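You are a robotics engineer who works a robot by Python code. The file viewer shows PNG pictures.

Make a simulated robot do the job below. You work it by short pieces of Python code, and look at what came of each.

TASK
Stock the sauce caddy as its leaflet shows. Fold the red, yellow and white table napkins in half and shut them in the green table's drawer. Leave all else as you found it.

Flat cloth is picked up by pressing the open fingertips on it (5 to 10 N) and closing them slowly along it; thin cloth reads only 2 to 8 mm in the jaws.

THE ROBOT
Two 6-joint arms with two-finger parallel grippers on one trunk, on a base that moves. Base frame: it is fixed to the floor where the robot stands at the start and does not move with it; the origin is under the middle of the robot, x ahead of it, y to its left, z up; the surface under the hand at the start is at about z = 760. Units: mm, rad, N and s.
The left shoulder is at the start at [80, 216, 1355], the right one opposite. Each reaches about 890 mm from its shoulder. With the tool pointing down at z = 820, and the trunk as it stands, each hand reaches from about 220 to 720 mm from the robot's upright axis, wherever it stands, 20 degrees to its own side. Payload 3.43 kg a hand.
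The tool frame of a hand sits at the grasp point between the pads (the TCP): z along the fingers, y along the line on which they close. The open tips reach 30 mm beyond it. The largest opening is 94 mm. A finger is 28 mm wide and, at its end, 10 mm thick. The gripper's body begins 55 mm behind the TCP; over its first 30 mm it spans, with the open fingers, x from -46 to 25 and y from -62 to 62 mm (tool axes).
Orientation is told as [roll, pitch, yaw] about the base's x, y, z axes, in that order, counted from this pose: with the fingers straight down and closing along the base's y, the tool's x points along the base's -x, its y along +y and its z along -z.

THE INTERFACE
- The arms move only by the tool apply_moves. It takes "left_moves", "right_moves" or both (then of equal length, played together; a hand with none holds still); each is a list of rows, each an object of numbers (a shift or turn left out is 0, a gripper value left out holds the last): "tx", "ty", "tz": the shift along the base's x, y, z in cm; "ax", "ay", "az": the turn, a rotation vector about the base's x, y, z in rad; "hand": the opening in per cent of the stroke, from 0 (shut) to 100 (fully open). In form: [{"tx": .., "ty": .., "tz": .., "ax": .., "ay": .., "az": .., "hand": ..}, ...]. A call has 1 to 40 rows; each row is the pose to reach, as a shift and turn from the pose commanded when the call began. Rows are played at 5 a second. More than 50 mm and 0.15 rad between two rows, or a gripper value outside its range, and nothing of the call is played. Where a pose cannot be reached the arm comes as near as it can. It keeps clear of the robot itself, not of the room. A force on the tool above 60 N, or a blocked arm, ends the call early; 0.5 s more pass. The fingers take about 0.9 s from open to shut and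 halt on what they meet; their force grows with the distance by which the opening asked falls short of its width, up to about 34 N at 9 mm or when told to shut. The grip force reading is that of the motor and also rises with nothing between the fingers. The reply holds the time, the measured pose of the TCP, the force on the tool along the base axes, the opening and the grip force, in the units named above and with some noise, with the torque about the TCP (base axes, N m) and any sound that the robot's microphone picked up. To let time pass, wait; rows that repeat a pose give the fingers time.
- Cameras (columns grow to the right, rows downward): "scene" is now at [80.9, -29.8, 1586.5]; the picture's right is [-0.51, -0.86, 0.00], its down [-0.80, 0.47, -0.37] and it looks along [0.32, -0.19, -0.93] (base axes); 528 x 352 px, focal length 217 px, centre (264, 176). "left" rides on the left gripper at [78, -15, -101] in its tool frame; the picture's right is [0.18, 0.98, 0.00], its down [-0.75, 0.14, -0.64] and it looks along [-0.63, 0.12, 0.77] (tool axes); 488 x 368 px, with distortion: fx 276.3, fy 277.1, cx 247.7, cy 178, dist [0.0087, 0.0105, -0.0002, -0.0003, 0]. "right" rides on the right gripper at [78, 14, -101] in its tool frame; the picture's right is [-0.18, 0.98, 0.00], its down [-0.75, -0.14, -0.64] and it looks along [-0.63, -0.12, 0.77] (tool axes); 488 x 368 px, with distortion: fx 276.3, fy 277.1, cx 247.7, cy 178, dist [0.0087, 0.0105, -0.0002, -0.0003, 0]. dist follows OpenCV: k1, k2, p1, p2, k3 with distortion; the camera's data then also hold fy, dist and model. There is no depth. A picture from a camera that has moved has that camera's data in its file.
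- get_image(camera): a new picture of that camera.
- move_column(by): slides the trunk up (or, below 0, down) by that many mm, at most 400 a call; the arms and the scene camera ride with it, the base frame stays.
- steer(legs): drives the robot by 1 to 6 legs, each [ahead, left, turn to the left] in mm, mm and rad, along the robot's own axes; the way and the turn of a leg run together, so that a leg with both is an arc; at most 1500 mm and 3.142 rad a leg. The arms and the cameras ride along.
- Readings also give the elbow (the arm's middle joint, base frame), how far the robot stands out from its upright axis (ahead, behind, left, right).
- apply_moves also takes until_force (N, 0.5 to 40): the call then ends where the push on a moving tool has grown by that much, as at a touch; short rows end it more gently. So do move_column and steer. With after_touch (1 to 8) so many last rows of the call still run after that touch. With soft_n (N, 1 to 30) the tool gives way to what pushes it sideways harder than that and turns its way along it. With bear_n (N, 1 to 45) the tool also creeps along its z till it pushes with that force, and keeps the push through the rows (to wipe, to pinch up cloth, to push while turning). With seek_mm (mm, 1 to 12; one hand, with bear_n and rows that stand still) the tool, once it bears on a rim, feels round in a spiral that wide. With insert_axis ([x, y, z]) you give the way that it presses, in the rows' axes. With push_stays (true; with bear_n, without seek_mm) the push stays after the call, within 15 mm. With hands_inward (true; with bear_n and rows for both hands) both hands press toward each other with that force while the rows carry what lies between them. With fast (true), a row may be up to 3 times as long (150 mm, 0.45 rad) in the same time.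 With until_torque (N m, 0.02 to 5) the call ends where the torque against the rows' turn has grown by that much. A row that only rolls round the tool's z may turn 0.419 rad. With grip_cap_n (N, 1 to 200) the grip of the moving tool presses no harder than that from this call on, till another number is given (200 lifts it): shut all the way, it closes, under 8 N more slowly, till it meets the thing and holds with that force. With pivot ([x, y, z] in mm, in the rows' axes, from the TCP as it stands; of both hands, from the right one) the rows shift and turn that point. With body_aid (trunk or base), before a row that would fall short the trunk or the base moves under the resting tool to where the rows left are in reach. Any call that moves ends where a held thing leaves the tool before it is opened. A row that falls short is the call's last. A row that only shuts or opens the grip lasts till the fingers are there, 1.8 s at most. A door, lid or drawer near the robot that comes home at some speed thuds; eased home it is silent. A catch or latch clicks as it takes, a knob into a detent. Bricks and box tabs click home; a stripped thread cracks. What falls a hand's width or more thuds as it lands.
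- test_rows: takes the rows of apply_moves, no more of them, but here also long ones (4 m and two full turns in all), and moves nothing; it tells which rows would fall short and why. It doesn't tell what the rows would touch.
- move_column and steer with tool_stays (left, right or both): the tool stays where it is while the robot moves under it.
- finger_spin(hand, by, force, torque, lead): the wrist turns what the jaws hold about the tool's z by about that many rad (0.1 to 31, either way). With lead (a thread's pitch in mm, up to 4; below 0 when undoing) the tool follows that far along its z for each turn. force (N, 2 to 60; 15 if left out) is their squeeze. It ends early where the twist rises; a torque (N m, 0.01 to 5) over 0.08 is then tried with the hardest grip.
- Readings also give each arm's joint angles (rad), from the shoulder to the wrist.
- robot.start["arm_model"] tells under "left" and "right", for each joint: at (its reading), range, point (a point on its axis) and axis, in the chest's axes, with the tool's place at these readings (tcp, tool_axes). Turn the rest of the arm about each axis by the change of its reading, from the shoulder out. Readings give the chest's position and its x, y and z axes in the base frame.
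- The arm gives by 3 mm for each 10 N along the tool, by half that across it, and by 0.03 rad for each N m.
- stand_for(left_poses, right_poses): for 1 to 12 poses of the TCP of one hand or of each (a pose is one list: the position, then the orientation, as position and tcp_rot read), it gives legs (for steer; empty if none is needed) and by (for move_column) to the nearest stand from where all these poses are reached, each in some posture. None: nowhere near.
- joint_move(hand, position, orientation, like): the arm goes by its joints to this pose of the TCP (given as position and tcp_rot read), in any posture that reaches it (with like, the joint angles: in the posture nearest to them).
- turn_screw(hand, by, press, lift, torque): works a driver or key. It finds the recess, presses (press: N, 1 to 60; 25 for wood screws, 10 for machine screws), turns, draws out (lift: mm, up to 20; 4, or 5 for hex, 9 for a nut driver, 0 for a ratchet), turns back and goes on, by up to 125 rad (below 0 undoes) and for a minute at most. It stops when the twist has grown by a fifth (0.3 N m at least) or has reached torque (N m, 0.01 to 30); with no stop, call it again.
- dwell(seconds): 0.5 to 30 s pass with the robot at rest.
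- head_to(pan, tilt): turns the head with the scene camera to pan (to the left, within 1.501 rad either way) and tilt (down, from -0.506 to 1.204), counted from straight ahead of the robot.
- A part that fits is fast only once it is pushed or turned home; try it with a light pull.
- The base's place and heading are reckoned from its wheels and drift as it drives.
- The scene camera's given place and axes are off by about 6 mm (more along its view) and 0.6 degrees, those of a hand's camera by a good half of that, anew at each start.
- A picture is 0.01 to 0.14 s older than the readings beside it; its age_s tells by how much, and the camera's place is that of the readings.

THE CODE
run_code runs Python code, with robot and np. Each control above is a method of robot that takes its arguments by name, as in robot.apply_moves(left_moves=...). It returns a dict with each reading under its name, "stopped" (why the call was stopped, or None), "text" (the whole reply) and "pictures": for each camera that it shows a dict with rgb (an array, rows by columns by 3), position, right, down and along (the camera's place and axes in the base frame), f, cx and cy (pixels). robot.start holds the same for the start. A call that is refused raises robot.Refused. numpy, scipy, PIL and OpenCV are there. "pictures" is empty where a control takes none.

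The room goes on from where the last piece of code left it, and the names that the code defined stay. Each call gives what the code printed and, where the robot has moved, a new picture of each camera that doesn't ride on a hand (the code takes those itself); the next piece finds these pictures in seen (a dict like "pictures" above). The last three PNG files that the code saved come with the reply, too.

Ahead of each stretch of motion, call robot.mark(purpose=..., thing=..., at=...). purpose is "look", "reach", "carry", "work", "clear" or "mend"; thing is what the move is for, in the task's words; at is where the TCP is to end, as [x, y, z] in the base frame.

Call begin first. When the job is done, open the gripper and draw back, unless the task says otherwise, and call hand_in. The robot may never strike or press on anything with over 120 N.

Request:
begin()

```text
The code runs in /workdir/runs/start0.
time: 0.0
left_position: [460.8, -17.0, 907.1]
left_tcp_rot: [0.002, 0.002, 0.0]
left_wrist_force: [0.0, 0.0, 0.0]
left_moment: [0.0, 0.0, 0.0]
left_opening: 94.0
left_gripper_force: 0.0
left_joint angles: [-0.548, 0.295, 0.0, 1.688, 0.0, -1.984, 0.548]
left_elbow: [200.0, 142.0, 1019.0]
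right_position: [317.7, -454.6, 880.3]
right_tcp_rot: [0.0, 0.002, 0.0]
right_wrist_force: [0.0, 0.0, 0.0]
right_moment: [0.0, 0.0, 0.0]
right_opening: 94.0
right_gripper_force: 0.1
right_joint angles: [0.787, -0.016, 0.0, 1.998, 0.0, -1.984, -0.789]
right_elbow: [102.0, -238.0, 992.0]
trunk travel left (down, up): [-687.0, 153.0]
robot x, y, heading: [0.1, 3.1, 0.003]
stands out: [510.0, 330.0, 310.0, 520.0]
chest position: [0.2, -0.1, 1355.1]
chest axes: [[1.0, 0.0, -0.0002], [0.0, 1.0, 0.0001], [0.0002, -0.0001, 1.0]]
head pan, tilt: [-0.531, 1.192]
at 0 s; pictures: scene
```

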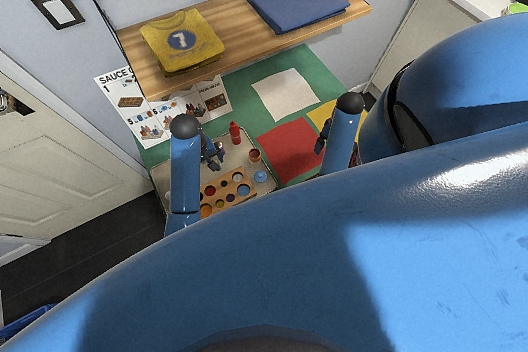

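```python
from PIL import Image
import json
print(robot.start.keys())
print(robot.start['text'] if 'text' in robot.start else '')
print(robot.start['arm_model'])
def save(p,name,s=2):
    im=Image.fromarray(np.asarray(p['rgb']).astype(np.uint8))
    im=im.resize((im.width*s,im.height*s),Image.LANCZOS); im.save(name)
P0={}
for c in ['scene','left','right']:
    r=robot.get_image(camera=c)
    p=r['pictures'][c]; P0[c]=p
    print(c,{k:v for k,v in p.items() if k!='rgb'})
    save(p,c+'.png',3 if c=='scene' else 2)
print([m for m in dir(robot) if not m.startswith('_')])
```

```text
dict_keys(['stopped', 'text', 'time', 'left_position', 'left_tcp_rot', 'left_wrist_force', 'left_moment', 'left_opening', 'left_gripper_force', 'left_joint angles', 'left_elbow', 'right_position', 'right_tcp_rot', 'right_wrist_force', 'right_moment', 'right_opening', 'right_gripper_force', 'right_joint angles', 'right_elbow', 'trunk travel left (down, up)', 'robot x, y, heading', 'stands out', 'chest position', 'chest axes', 'head pan, tilt', 'pictures', 'arm_model'])
time: 0.0
left_position: [460.8, -17.0, 907.1]
left_tcp_rot: [0.002, 0.002, 0.0]
left_wrist_force: [0.0, 0.0, 0.0]
left_moment: [0.0, 0.0, 0.0]
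left_opening: 94.0
left_gripper_force: 0.0
left_joint angles: [-0.548, 0.295, 0.0, 1.688, 0.0, -1.984, 0.548]
left_elbow: [200.0, 142.0, 1019.0]
right_position: [317.7, -454.6, 880.3]
right_tcp_rot: [0.0, 0.002, 0.0]
right_wrist_force: [0.0, 0.0, 0.0]
right_moment: [0.0, 0.0, 0.0]
right_opening: 94.0
right_gripper_force: 0.1
right_joint angles: [0.787, -0.016, 0.0, 1.998, 0.0, -1.984, -0.789]
right_elbow: [102.0, -238.0, 992.0]
trunk travel left (down, up): [-687.0, 153.0]
robot x, y, heading: [0.1, 3.1, 0.003]
stands out: [510.0, 330.0, 310.0, 520.0]
chest position: [0.2, -0.1, 1355.1]
chest axes: [[1.0, 0.0, -0.0002], [0.0, 1.0, 0.0001], [0.0002, -0.0001, 1.0]]
head pan, tilt: [-0.531, 1.192]
{'left': {'at': [-0.54873, 0.29479, 0.0, 1.68756, -0.00087, -1.98496, 0.54873], 'range': [[-1.8675, 1.8675], [-1.15192, 2.16421], [0.0, 0.0], [0.03491, 2.56563], [-2.86234, 2.86234], [-2.00713, 2.00713], [-3.00197, 3.00197]], 'point': [[79.7, 215.8, 102.1], [79.8, 215.8, 0.2], [106.7, 199.3, -103.8], [199.9, 142.3, -335.8], [292.0, 86.0, -329.1], [460.8, -17.2, -242.6], [460.7, -17.1, -312.6]], 'axis': [[-0.0002, 0.0001, 1.0], [-0.5216, -0.8532, 0.0], [0.0, 0.0, 0.0], [-0.5216, -0.8532, 0.0], [-0.7819, 0.478, -0.4003], [-0.5213, -0.8534, -0.0008], [0.0016, -0.0019, 1.0]], 'slides': [False, False, False, False, False, False, False], 'tcp': [460.5, -16.8, -447.6], 'tool_axes': [[-1.0, -0.0003, 0.0016], [-0.0003, 1.0, 0.0019], [-0.0016, 0.0019, -1.0]]}, 'right': {'at': [0.78802, -0.01553, 0.0, 1.9984, -0.00052, -1.98374, -0.78819], 'range': [[-1.8675, 1.8675], [-1.15192, 2.16421], [0.0, 0.0], [0.03491, 2.56563], [-2.86234, 2.86234], [-2.00713, 2.00713], [-3.00197, 3.00197]], 'point': [[79.7, -215.5, 102.1], [79.8, -215.5, 0.2], [78.6, -214.3, -108.5], [101.9, -237.8, -362.7], [178.1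, -314.3, -355.9], [317.6, -454.5, -269.4], [317.6, -454.5, -339.4]], 'axis': [[0.0002, -0.0001, -1.0], [-0.7089, -0.7053, -0.0001], [0.0, 0.0, 0.0], [-0.7089, -0.7053, -0.0001], [0.6462, -0.6496, 0.4006], [-0.709, -0.7052, 0.0004], [-0.0009, 0.0003, -1.0]], 'slides': [False, False, False, False, False, False, False], 'tcp': [317.4, -454.5, -474.4], 'tool_axes': [[-1.0, -0.0001, 0.0009], [-0.0001, 1.0, 0.0003], [-0.0009, 0.0003, -1.0]]}}
scene {'position': array([  80.9,  -29.8, 1586.5]), 'right': array([-0.5057, -0.8627,  0.    ]), 'down': array([-0.8015,  0.4698, -0.3701]), 'along': array([ 0.3193, -0.1872, -0.929 ]), 'f': 216.8, 'cx': 264.0, 'cy': 176.0, 'age_s': 0.051}
left {'position': array([ 383.6,  -30.9, 1008. ]), 'right': array([-0.1837,  0.9829,  0.002 ]), 'down': array([0.7561, 0.1401, 0.6393]), 'along': array([ 0.6282,  0.119 , -0.769 ]), 'f': 276.3, 'cx': 247.7, 'cy': 178.0, 'fy': 277.1, 'dist': array([ 0.0087,  0.0105, -0.0002, -0.0003,  0.    ]), 'model': 'radial', 'age_s': 0.048}
right {'position': array([ 240.5, -438.9,  981.6]), 'right': array([ 1.846e-01,  9.828e-01, -8.000e-04]), 'down': array([ 0.7555, -0.1414,  0.6397]), 'along': array([ 0.6286, -0.1187, -0.7686]), 'f': 276.3, 'cx': 247.7, 'cy': 178.0, 'fy': 277.1, 'dist': array([ 0.0087,  0.0105, -0.0002, -0.0003,  0.    ]), 'model': 'radial', 'age_s': 0.027}
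['Refused', 'start']
at 0 s; pictures: scene.png, left.png, right.png
```

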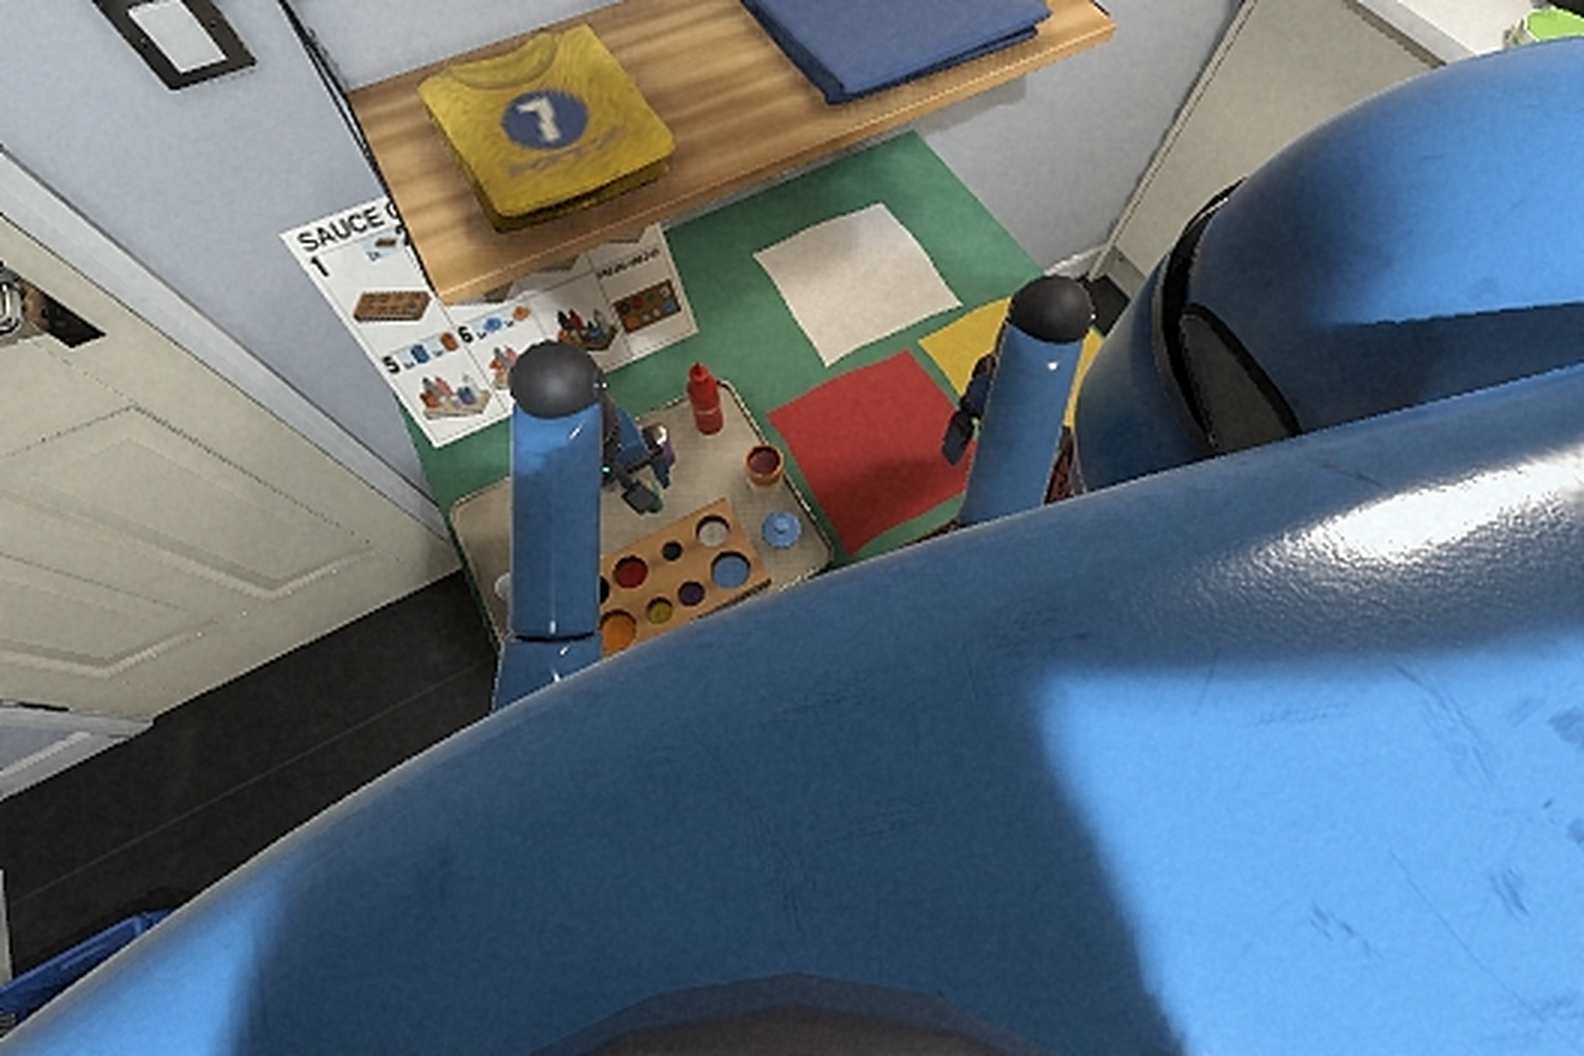

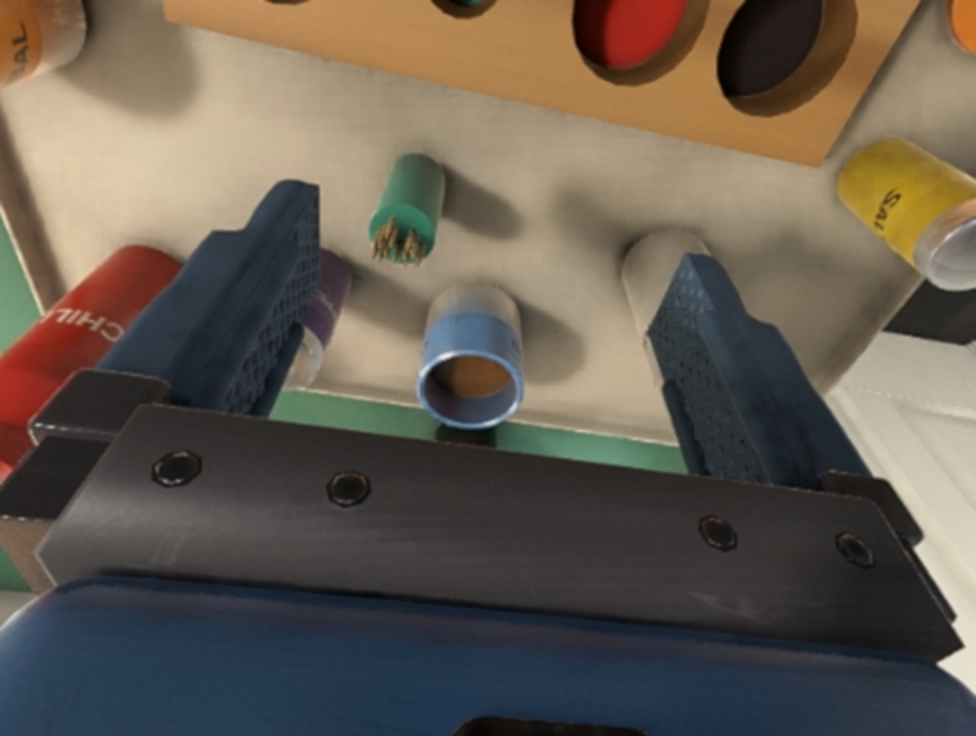

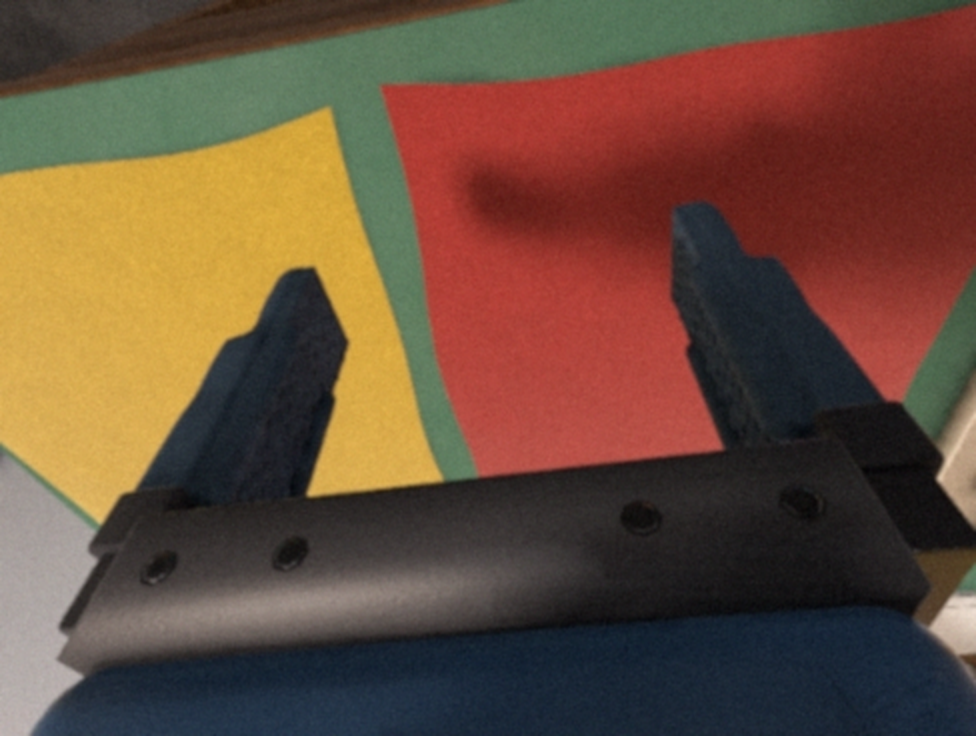

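```python
import cv2
from scipy.spatial.transform import Rotation as Rot
def ray(p,u,v):
    if 'dist' in p and p['dist'] is not None:
        K=np.array([[p['f'],0,p['cx']],[0,p.get('fy',p['f']),p['cy']],[0,0,1]],float)
        x,y=cv2.undistortPoints(np.array([[[u,v]]],float),K,np.array(p['dist'],float))[0,0]
    else:
        x=(u-p['cx'])/p['f'];y=(v-p['cy'])/p['f']
    d=np.array(p['right'])*x+np.array(p['down'])*y+np.array(p['along'])
    return np.array(p['position'],float),d/np.linalg.norm(d)
def onz(p,u,v,z,s=1):
    o,d=ray(p,(u+.5)/s-.5,(v+.5)/s-.5); return o+d*(z-o[2])/d[2]
def proj(p,X):
    X=np.atleast_2d(np.array(X,float))-np.array(p['position'])
    R=np.array([p['right'],p['down'],p['along']]); c=X@R.T
    x=c[:,0]/c[:,2];y=c[:,1]/c[:,2]
    if 'dist' in p and p['dist'] is not None:
        k1,k2,p1,p2,k3=p['dist'];r2=x*x+y*y;f=1+k1*r2+k2*r2*r2+k3*r2**3
        x,y=x*f+2*p1*x*y+p2*(r2+2*x*x),y*f+p1*(r2+2*y*y)+2*p2*x*y
    return np.c_[p['f']*x+p['cx'],p.get('fy',p['f'])*y+p['cy']]
def tri(obs):
    A=np.zeros((3,3));b=np.zeros(3);rs=[]
    for p,u,v,s in obs:
        o,d=ray(p,(u+.5)/s-.5,(v+.5)/s-.5);M=np.eye(3)-np.outer(d,d);A+=M;b+=M@o;rs.append((o,M))
    X=np.linalg.solve(A,b);return X,[float(np.linalg.norm(M@(X-o)).round(1)) for o,M in rs]
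def crop(p,box,name,s=6,rot=0):
    im=Image.fromarray(np.asarray(p['rgb']).astype(np.uint8)).crop(box)
    im=im.resize((im.width*s,im.height*s),Image.LANCZOS)
    if rot: im=im.rotate(rot,expand=True,resample=Image.BICUBIC)
    im.save(name)
def ortho(p,z,x0,x1,y0,y1,s=1.5,name=None,grid=50):
    xs=np.arange(x1,x0,-1/s);ys=np.arange(y1,y0,-1/s)
    Y,X=np.meshgrid(ys,xs);uv=proj(p,np.c_[X.ravel(),Y.ravel(),np.full(X.size,z)]).astype(np.float32)
    im=cv2.remap(np.asarray(p['rgb']).astype(np.uint8),uv[:,0].reshape(X.shape),uv[:,1].reshape(X.shape),cv2.INTER_CUBIC)
    im=np.ascontiguousarray(im)
    if grid:
        for x in range(int(np.ceil(x0/grid))*grid,int(x1),grid):
            r=int((x1-x)*s);cv2.line(im,(0,r),(12,r),(0,255,255),1);cv2.putText(im,str(x),(14,r+4),0,.4,(0,255,255),1)
            for y in range(int(np.ceil(y0/grid))*grid,int(y1),grid):
                c=int((y1-y)*s);cv2.drawMarker(im,(c,r),(0,255,255),cv2.MARKER_CROSS,6,1)
        for y in range(int(np.ceil(y0/grid))*grid,int(y1),grid):
            c=int((y1-y)*s);cv2.putText(im,str(y),(c-14,12),0,.4,(0,255,255),1)
    if name: Image.fromarray(im).save(name)
    return im
np.set_printoptions(precision=1,suppress=True)
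S=P0['scene']
ortho(S,760,200,900,-850,350,1.2,'o.png')
crop(S,(85,55,245,160),'c.png',9)
crop(S,(140,110,290,225),'d.png',9)
for n,(u,v) in dict(leafBL=(437,446),leafBR=(697,332),tabFR=(913,131)).items(): print(n,onz(S,u,v,760,3))
```

```text
leafBL [735.5 181.1 760. ]
leafBR [ 725.1 -234.3  760. ]
tabFR [ 923.8 -775.5  760. ]
at 0 s; pictures: o.png, c.png, d.png
```

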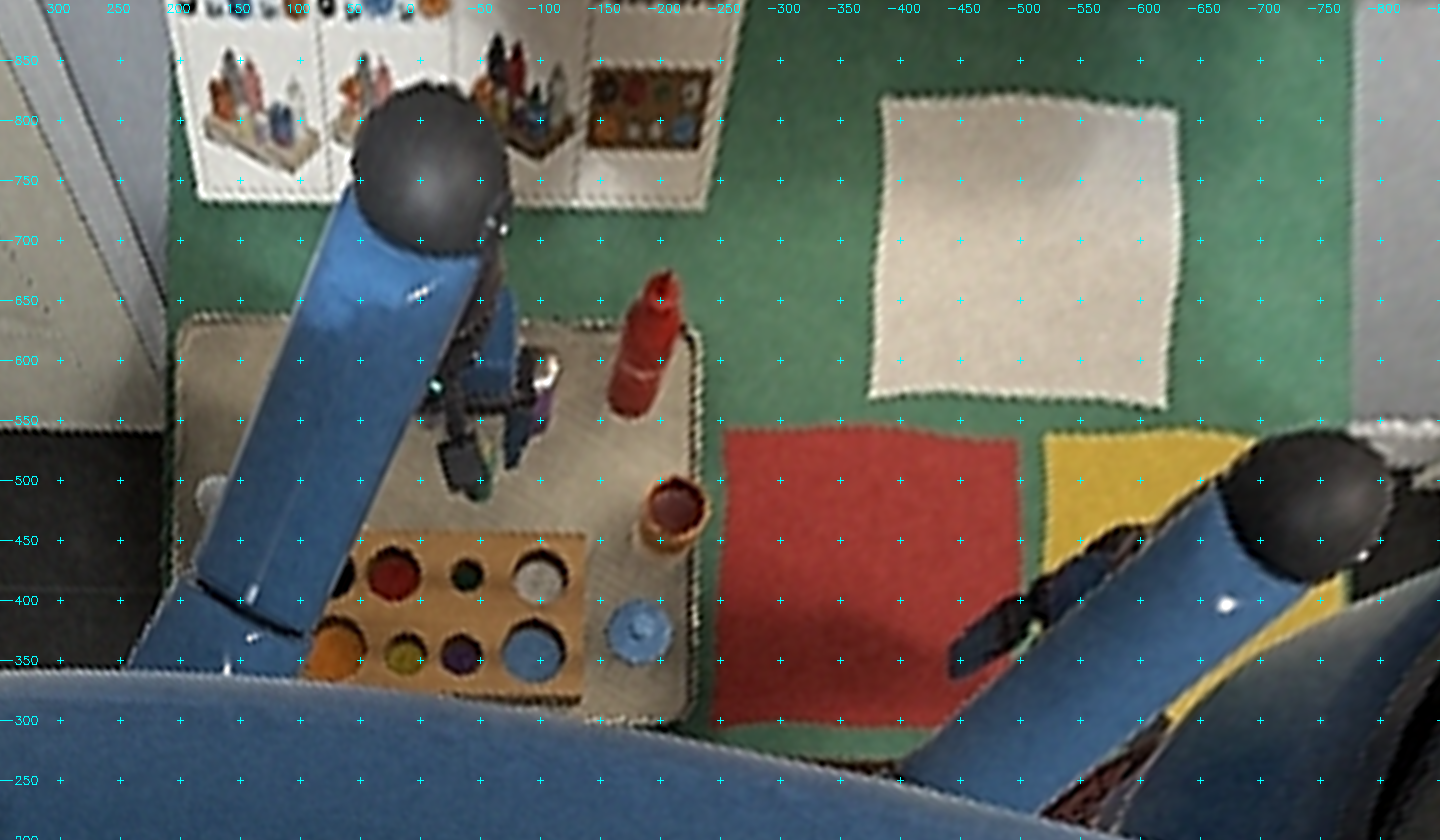

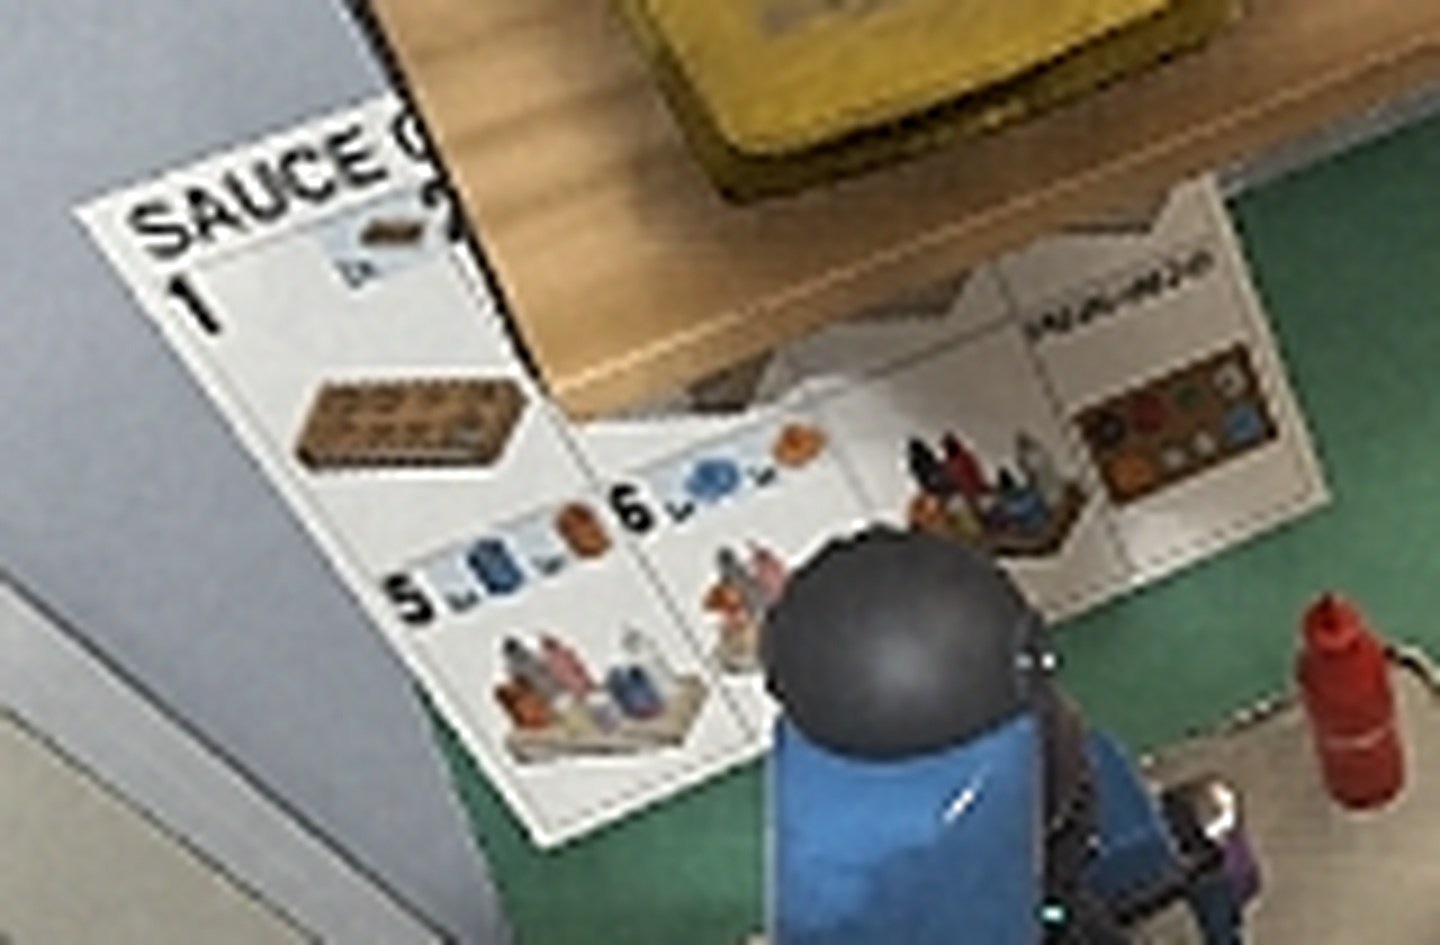

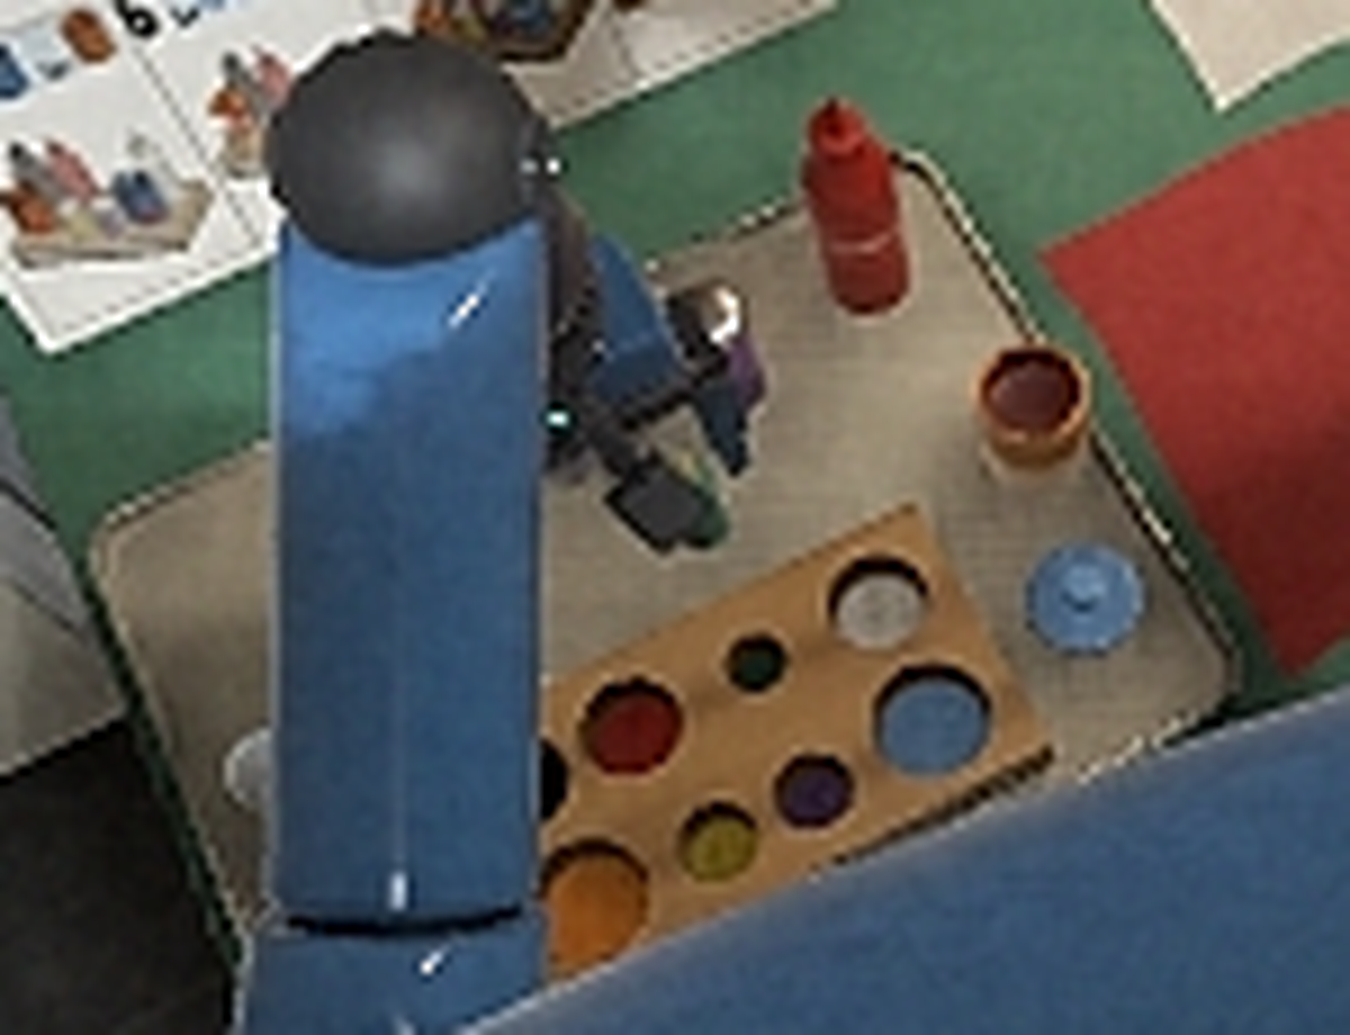

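```python
def onp(p,u,v,ax,val,s=1):
    o,d=ray(p,(u+.5)/s-.5,(v+.5)/s-.5); return o+d*(val-o[ax])/d[ax]
print('leaf TL',onp(S,281,235,1,183,3))
for xw in (925,960):
    b=onp(S,350,92,0,xw,3);print('shelf back',b,'front L',onz(S,437,293,b[2],3),'front R',onz(S,1113,20,b[2],3))
def Rt(rpy): return Rot.from_euler('xyz',rpy).as_matrix()@np.diag([-1.,1,-1])
print(Rt([0,-0.7,0]))
r=robot.test_rows(left_moves=[dict(tx=2,ty=20,tz=9,ay=-0.75,az=0)])
print(r)
```

```text
leaf TL [ 902.8  183.  1006.7]
shelf back [ 925.    29.7 1108.8] front L [ 614.    39.  1108.8] front R [ 602.2 -761.4 1108.8]
shelf back [ 960.    32.2 1089. ] front L [ 636.1   41.9 1089. ] front R [ 623.8 -791.8 1089. ]
[[-0.8  0.   0.6]
 [ 0.   1.   0. ]
 [-0.6  0.  -0.8]]
{'stopped': None, 'text': 'every row is in reach', 'every row is in reach': '', 'pictures': {}}
at 0 s; pictures: scene
```

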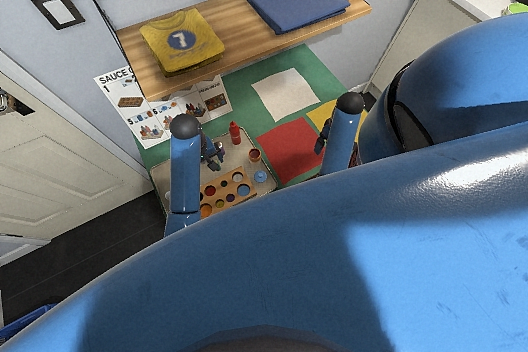

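```python
from scipy.spatial.transform import Slerp
np.set_printoptions(precision=2,suppress=True)
ST=dict(robot.start)
OPEN={'left':100.,'right':100.}
def upd(r):
    for k,v in r.items():
        if k not in('pictures',): ST[k]=v
    return r
def pos(h): return np.array(ST[h+'_position'],float)
def rot(h): return Rot.from_euler('xyz',ST[h+'_tcp_rot'])
def RR(pitch=0,yaw=0,roll=0): return Rot.from_euler('xyz',[roll,pitch,yaw])
def pc(mm): return float(np.clip(mm/94*100,0,100))
def plan(h,wps,v=45,w=0.13,blend=30,acc=16,vend=8):
    # wps: list of (pos, Rotation or None, opening % or None[, speed])
    P=[pos(h)];R=[rot(h)];H=[OPEN[h]];V=[v]
    for q in wps:
        P.append(np.array(q[0],float) if q[0] is not None else P[-1]);R.append(q[1] if len(q)>1 and q[1] is not None else R[-1]);H.append(q[2] if len(q)>2 and q[2] is not None else H[-1]);V.append(q[3] if len(q)>3 else v)
    P=np.array(P);n=len(P)
    L=np.array([max(np.linalg.norm(P[i+1]-P[i]),(R[i+1]*R[i].inv()).magnitude()*v/w,1e-3) for i in range(n-1)])
    s=np.r_[0,np.cumsum(L)];ss=np.linspace(0,s[-1],max(int(s[-1]*2),40))
    rv=[np.zeros(3)]+[(r*R[0].inv()).as_rotvec() for r in R[1:]]
    Q=np.c_[P,np.array(rv)]
    f=lambda t:np.array([np.interp(t,s,Q[:,k]) for k in range(6)]).T
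    D=f(ss)
    for i in range(1,n-1):
        bl=blend[i-1] if hasattr(blend,'__len__') else blend
        b=min(bl,L[i-1]/2,L[i]/2)
        if b<=0: continue
        m=(ss>s[i]-b)&(ss<s[i]+b);t=((ss[m]-s[i]+b)/(2*b))[:,None]
        D[m]=(1-t)**2*f(s[i]-b)+2*t*(1-t)*Q[i]+t**2*f(s[i]+b)
    Hh=np.interp(ss,s,H)
    vm=np.array([V[min(np.searchsorted(s,x,side='right'),n-1)] for x in ss],float)
    ds=ss[1]-ss[0];vm[0]=min(vm[0],8);vm[-1]=min(vm[-1],vend)
    for i in range(1,len(ss)): vm[i]=min(vm[i],np.sqrt(vm[i-1]**2+2*acc*ds))
    for i in range(len(ss)-2,-1,-1): vm[i]=min(vm[i],np.sqrt(vm[i+1]**2+2*acc*ds))
    T=np.r_[0,np.cumsum(ds/((vm[1:]+vm[:-1])/2))];N=max(1,int(np.ceil(T[-1])))
    return dict(T=T/T[-1],D=D,H=Hh,N=N,P0=P[0])
def rows_of(pl,N=None):
    N=N or pl['N'];out=[]
    for t in np.arange(1,N+1)/N:
        d=[np.interp(t,pl['T'],pl['D'][:,k]) for k in range(6)];x=(np.array(d[:3])-pl['P0'])/10
        out.append(dict(tx=float(x[0]),ty=float(x[1]),tz=float(x[2]),ax=float(d[3]),ay=float(d[4]),az=float(d[5]),hand=float(np.interp(t,pl['T'],pl['H']))))
    return out
def show(h):
    print(h,'pos',ST[h+'_position'],'rot',ST[h+'_tcp_rot'],'F',ST[h+'_wrist_force'],'open',ST[h+'_opening'],'grip',ST[h+'_gripper_force'],'t',ST['time'])
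def extra(r):
    keys=('time:','left_','right_','trunk travel','robot x','stands out','chest ','head pan')
    e=[l for l in r['text'].split('\n') if not l.startswith(keys)]
    if r['stopped'] or e: print('  >>',r['stopped'],'|',' / '.join(e))
def test(left=None,right=None,**k):
    pls={h:plan(h,w,**k) for h,w in(('left',left),('right',right)) if w}
    N=max(p['N'] for p in pls.values())
    t=robot.test_rows(**{h+'_moves':rows_of(p,min(N,40)) for h,p in pls.items()})['text'];print(N,t);return t
def go(left=None,right=None,opts={},check=True,tail=None,**k):
    pls={h:plan(h,w,**k) for h,w in(('left',left),('right',right)) if w}
    N=max(p['N'] for p in pls.values())
    mv={h+'_moves':rows_of(p,N) for h,p in pls.items()}
    if tail is not None:
        for m in mv.values(): m.append(dict(m[-1],hand=tail))
    if check:
        t=robot.test_rows(**mv)['text']
        if 'every row is in reach' not in t: raise RuntimeError(t)
    r=upd(robot.apply_moves(**mv,**opts))
    for h in pls: OPEN[h]=mv[h+'_moves'][-1]['hand'];show(h)
    extra(r);return r
def pic(c,name=None,s=2,flip=False):
    r=robot.get_image(camera=c);p=r['pictures'][c]
    if name: save(p,name,s)
    return p
robot.mark(purpose='look',thing='leaflet and sauce caddy tray',at=[570,150,1015])
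go(left=[([480,30,975],RR(-0.35,-0.1)),([570,150,1015],RR(-1.0,-0.35))],blend=60)
upd(robot.head_to(pan=-0.1,tilt=1.0))
L1=pic('left');crop(L1,(0,0,488,368),'l.png',3,180)
S1=pic('scene','s.png',3)
print({k:v for k,v in S1.items() if k!='rgb'})
```

```text
left pos [569.9, 150.8, 1015.4] rot [-0.002, -0.998, -0.347] F [-0.3, -0.7, 2.4] open 94.0 grip 0.0 t 2.6
  >> None | left joints allow a turn about the tool's z of: [2.618, -3.316]
{'position': array([ 102.7,   -7.3, 1599.1]), 'right': array([-0.1 , -0.99,  0.  ]), 'down': array([-0.84,  0.08, -0.54]), 'along': array([ 0.54, -0.05, -0.84]), 'f': 216.8, 'cx': 264.0, 'cy': 176.0, 'age_s': 0.04}
at 4 s; pictures: scene, l.png, s.png
```

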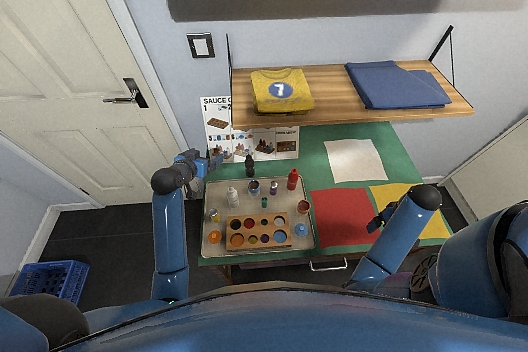

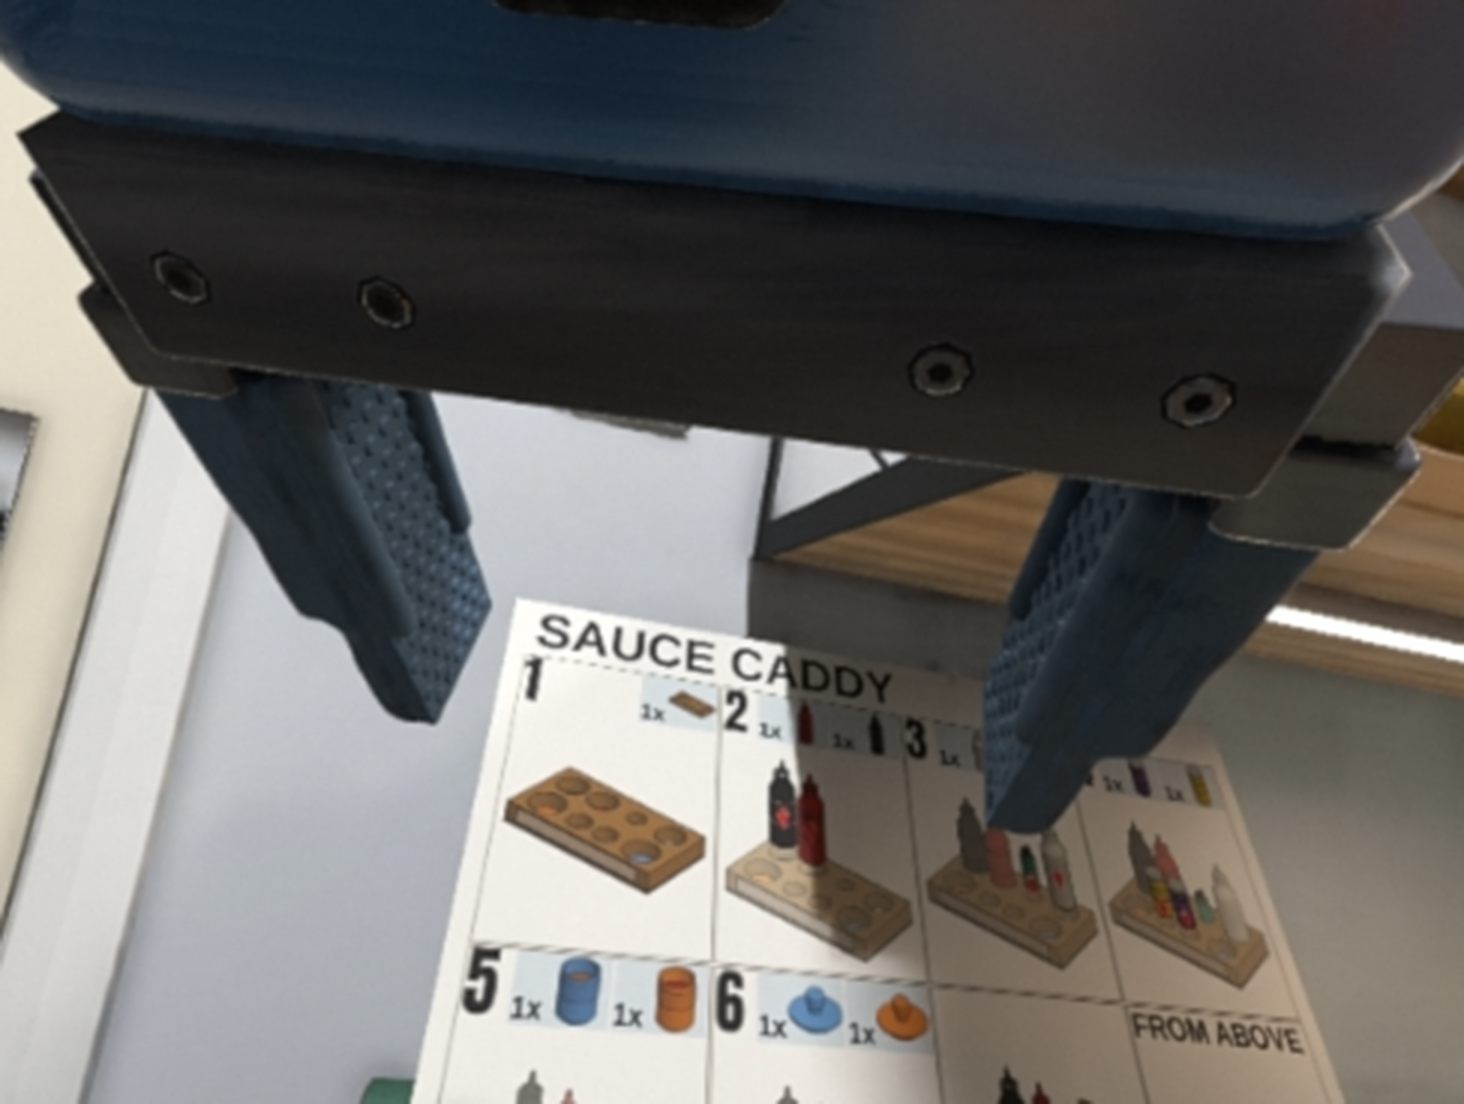

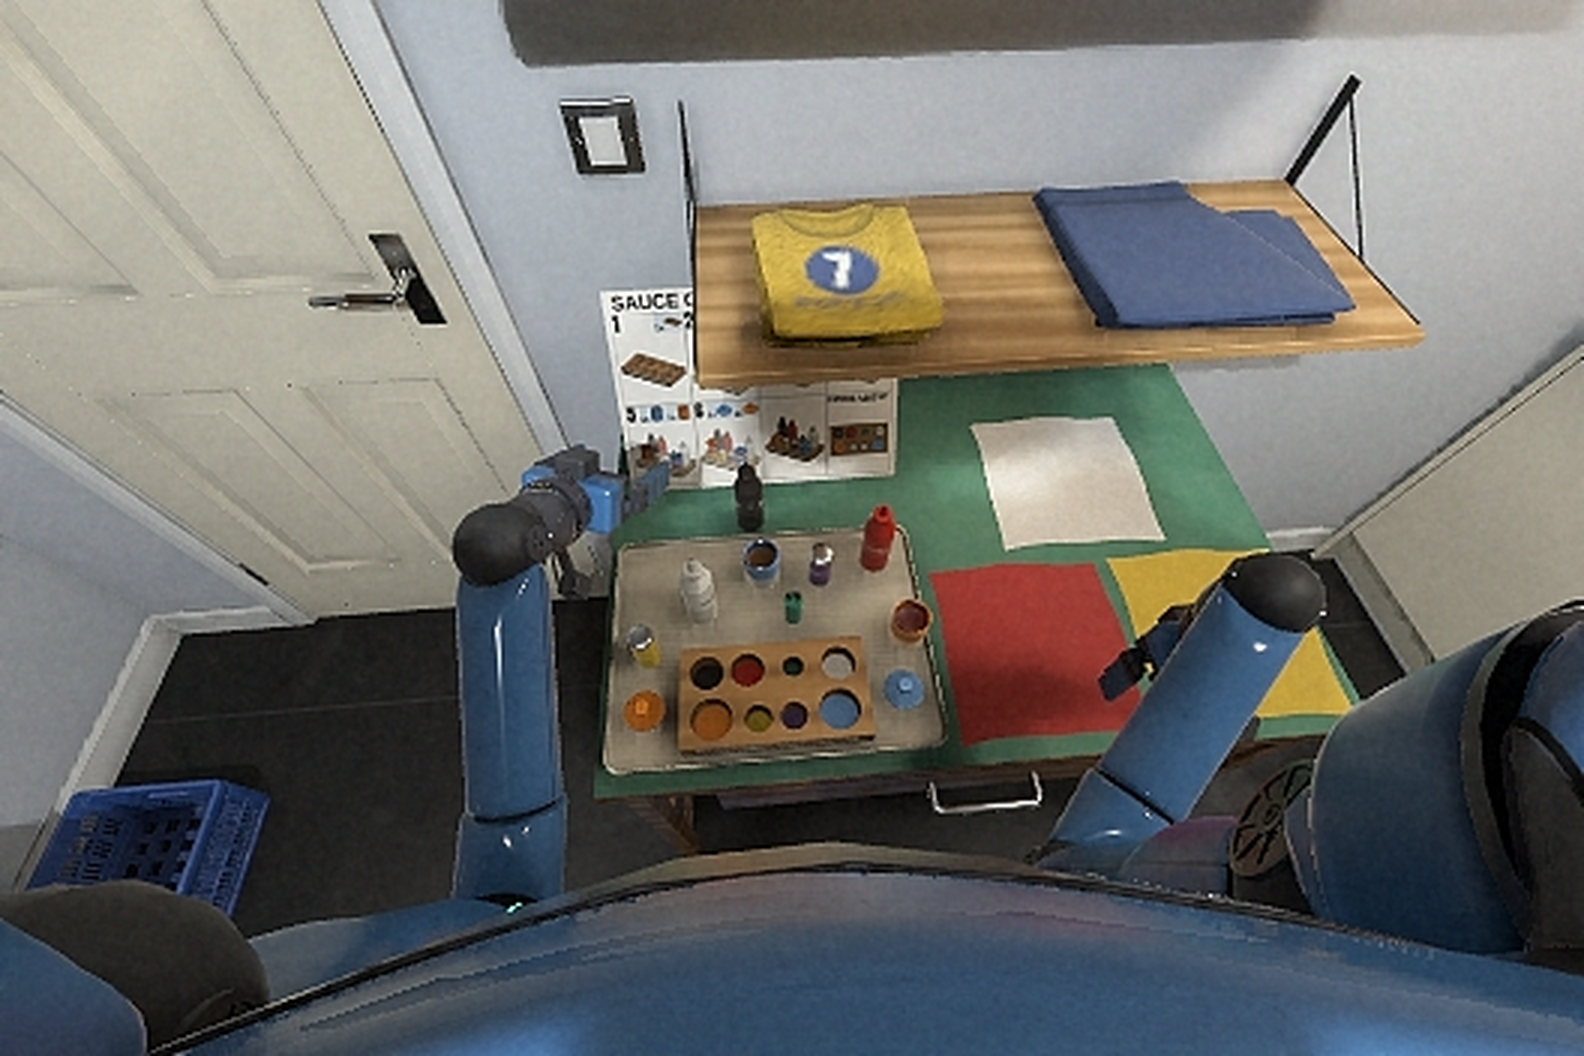

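```python
def avg(c,n=8):
    ps=[pic(c) for i in range(n)];p=dict(ps[-1]);p['rgb']=np.mean([np.asarray(q['rgb'],float) for q in ps],0).round().astype(np.uint8);return p
S1=avg('scene',12);L1=avg('left',6)
crop(S1,(190,145,330,275),'a.png',10)
crop(S1,(195,115,305,170),'b.png',12)
q=dict(L1);q['rgb']=(255*(L1['rgb']/255.)**0.7).astype(np.uint8)
crop(q,(40,0,350,175),'c.png',5,180)
```

```text
at 4 s; pictures: a.png, b.png, c.png
```

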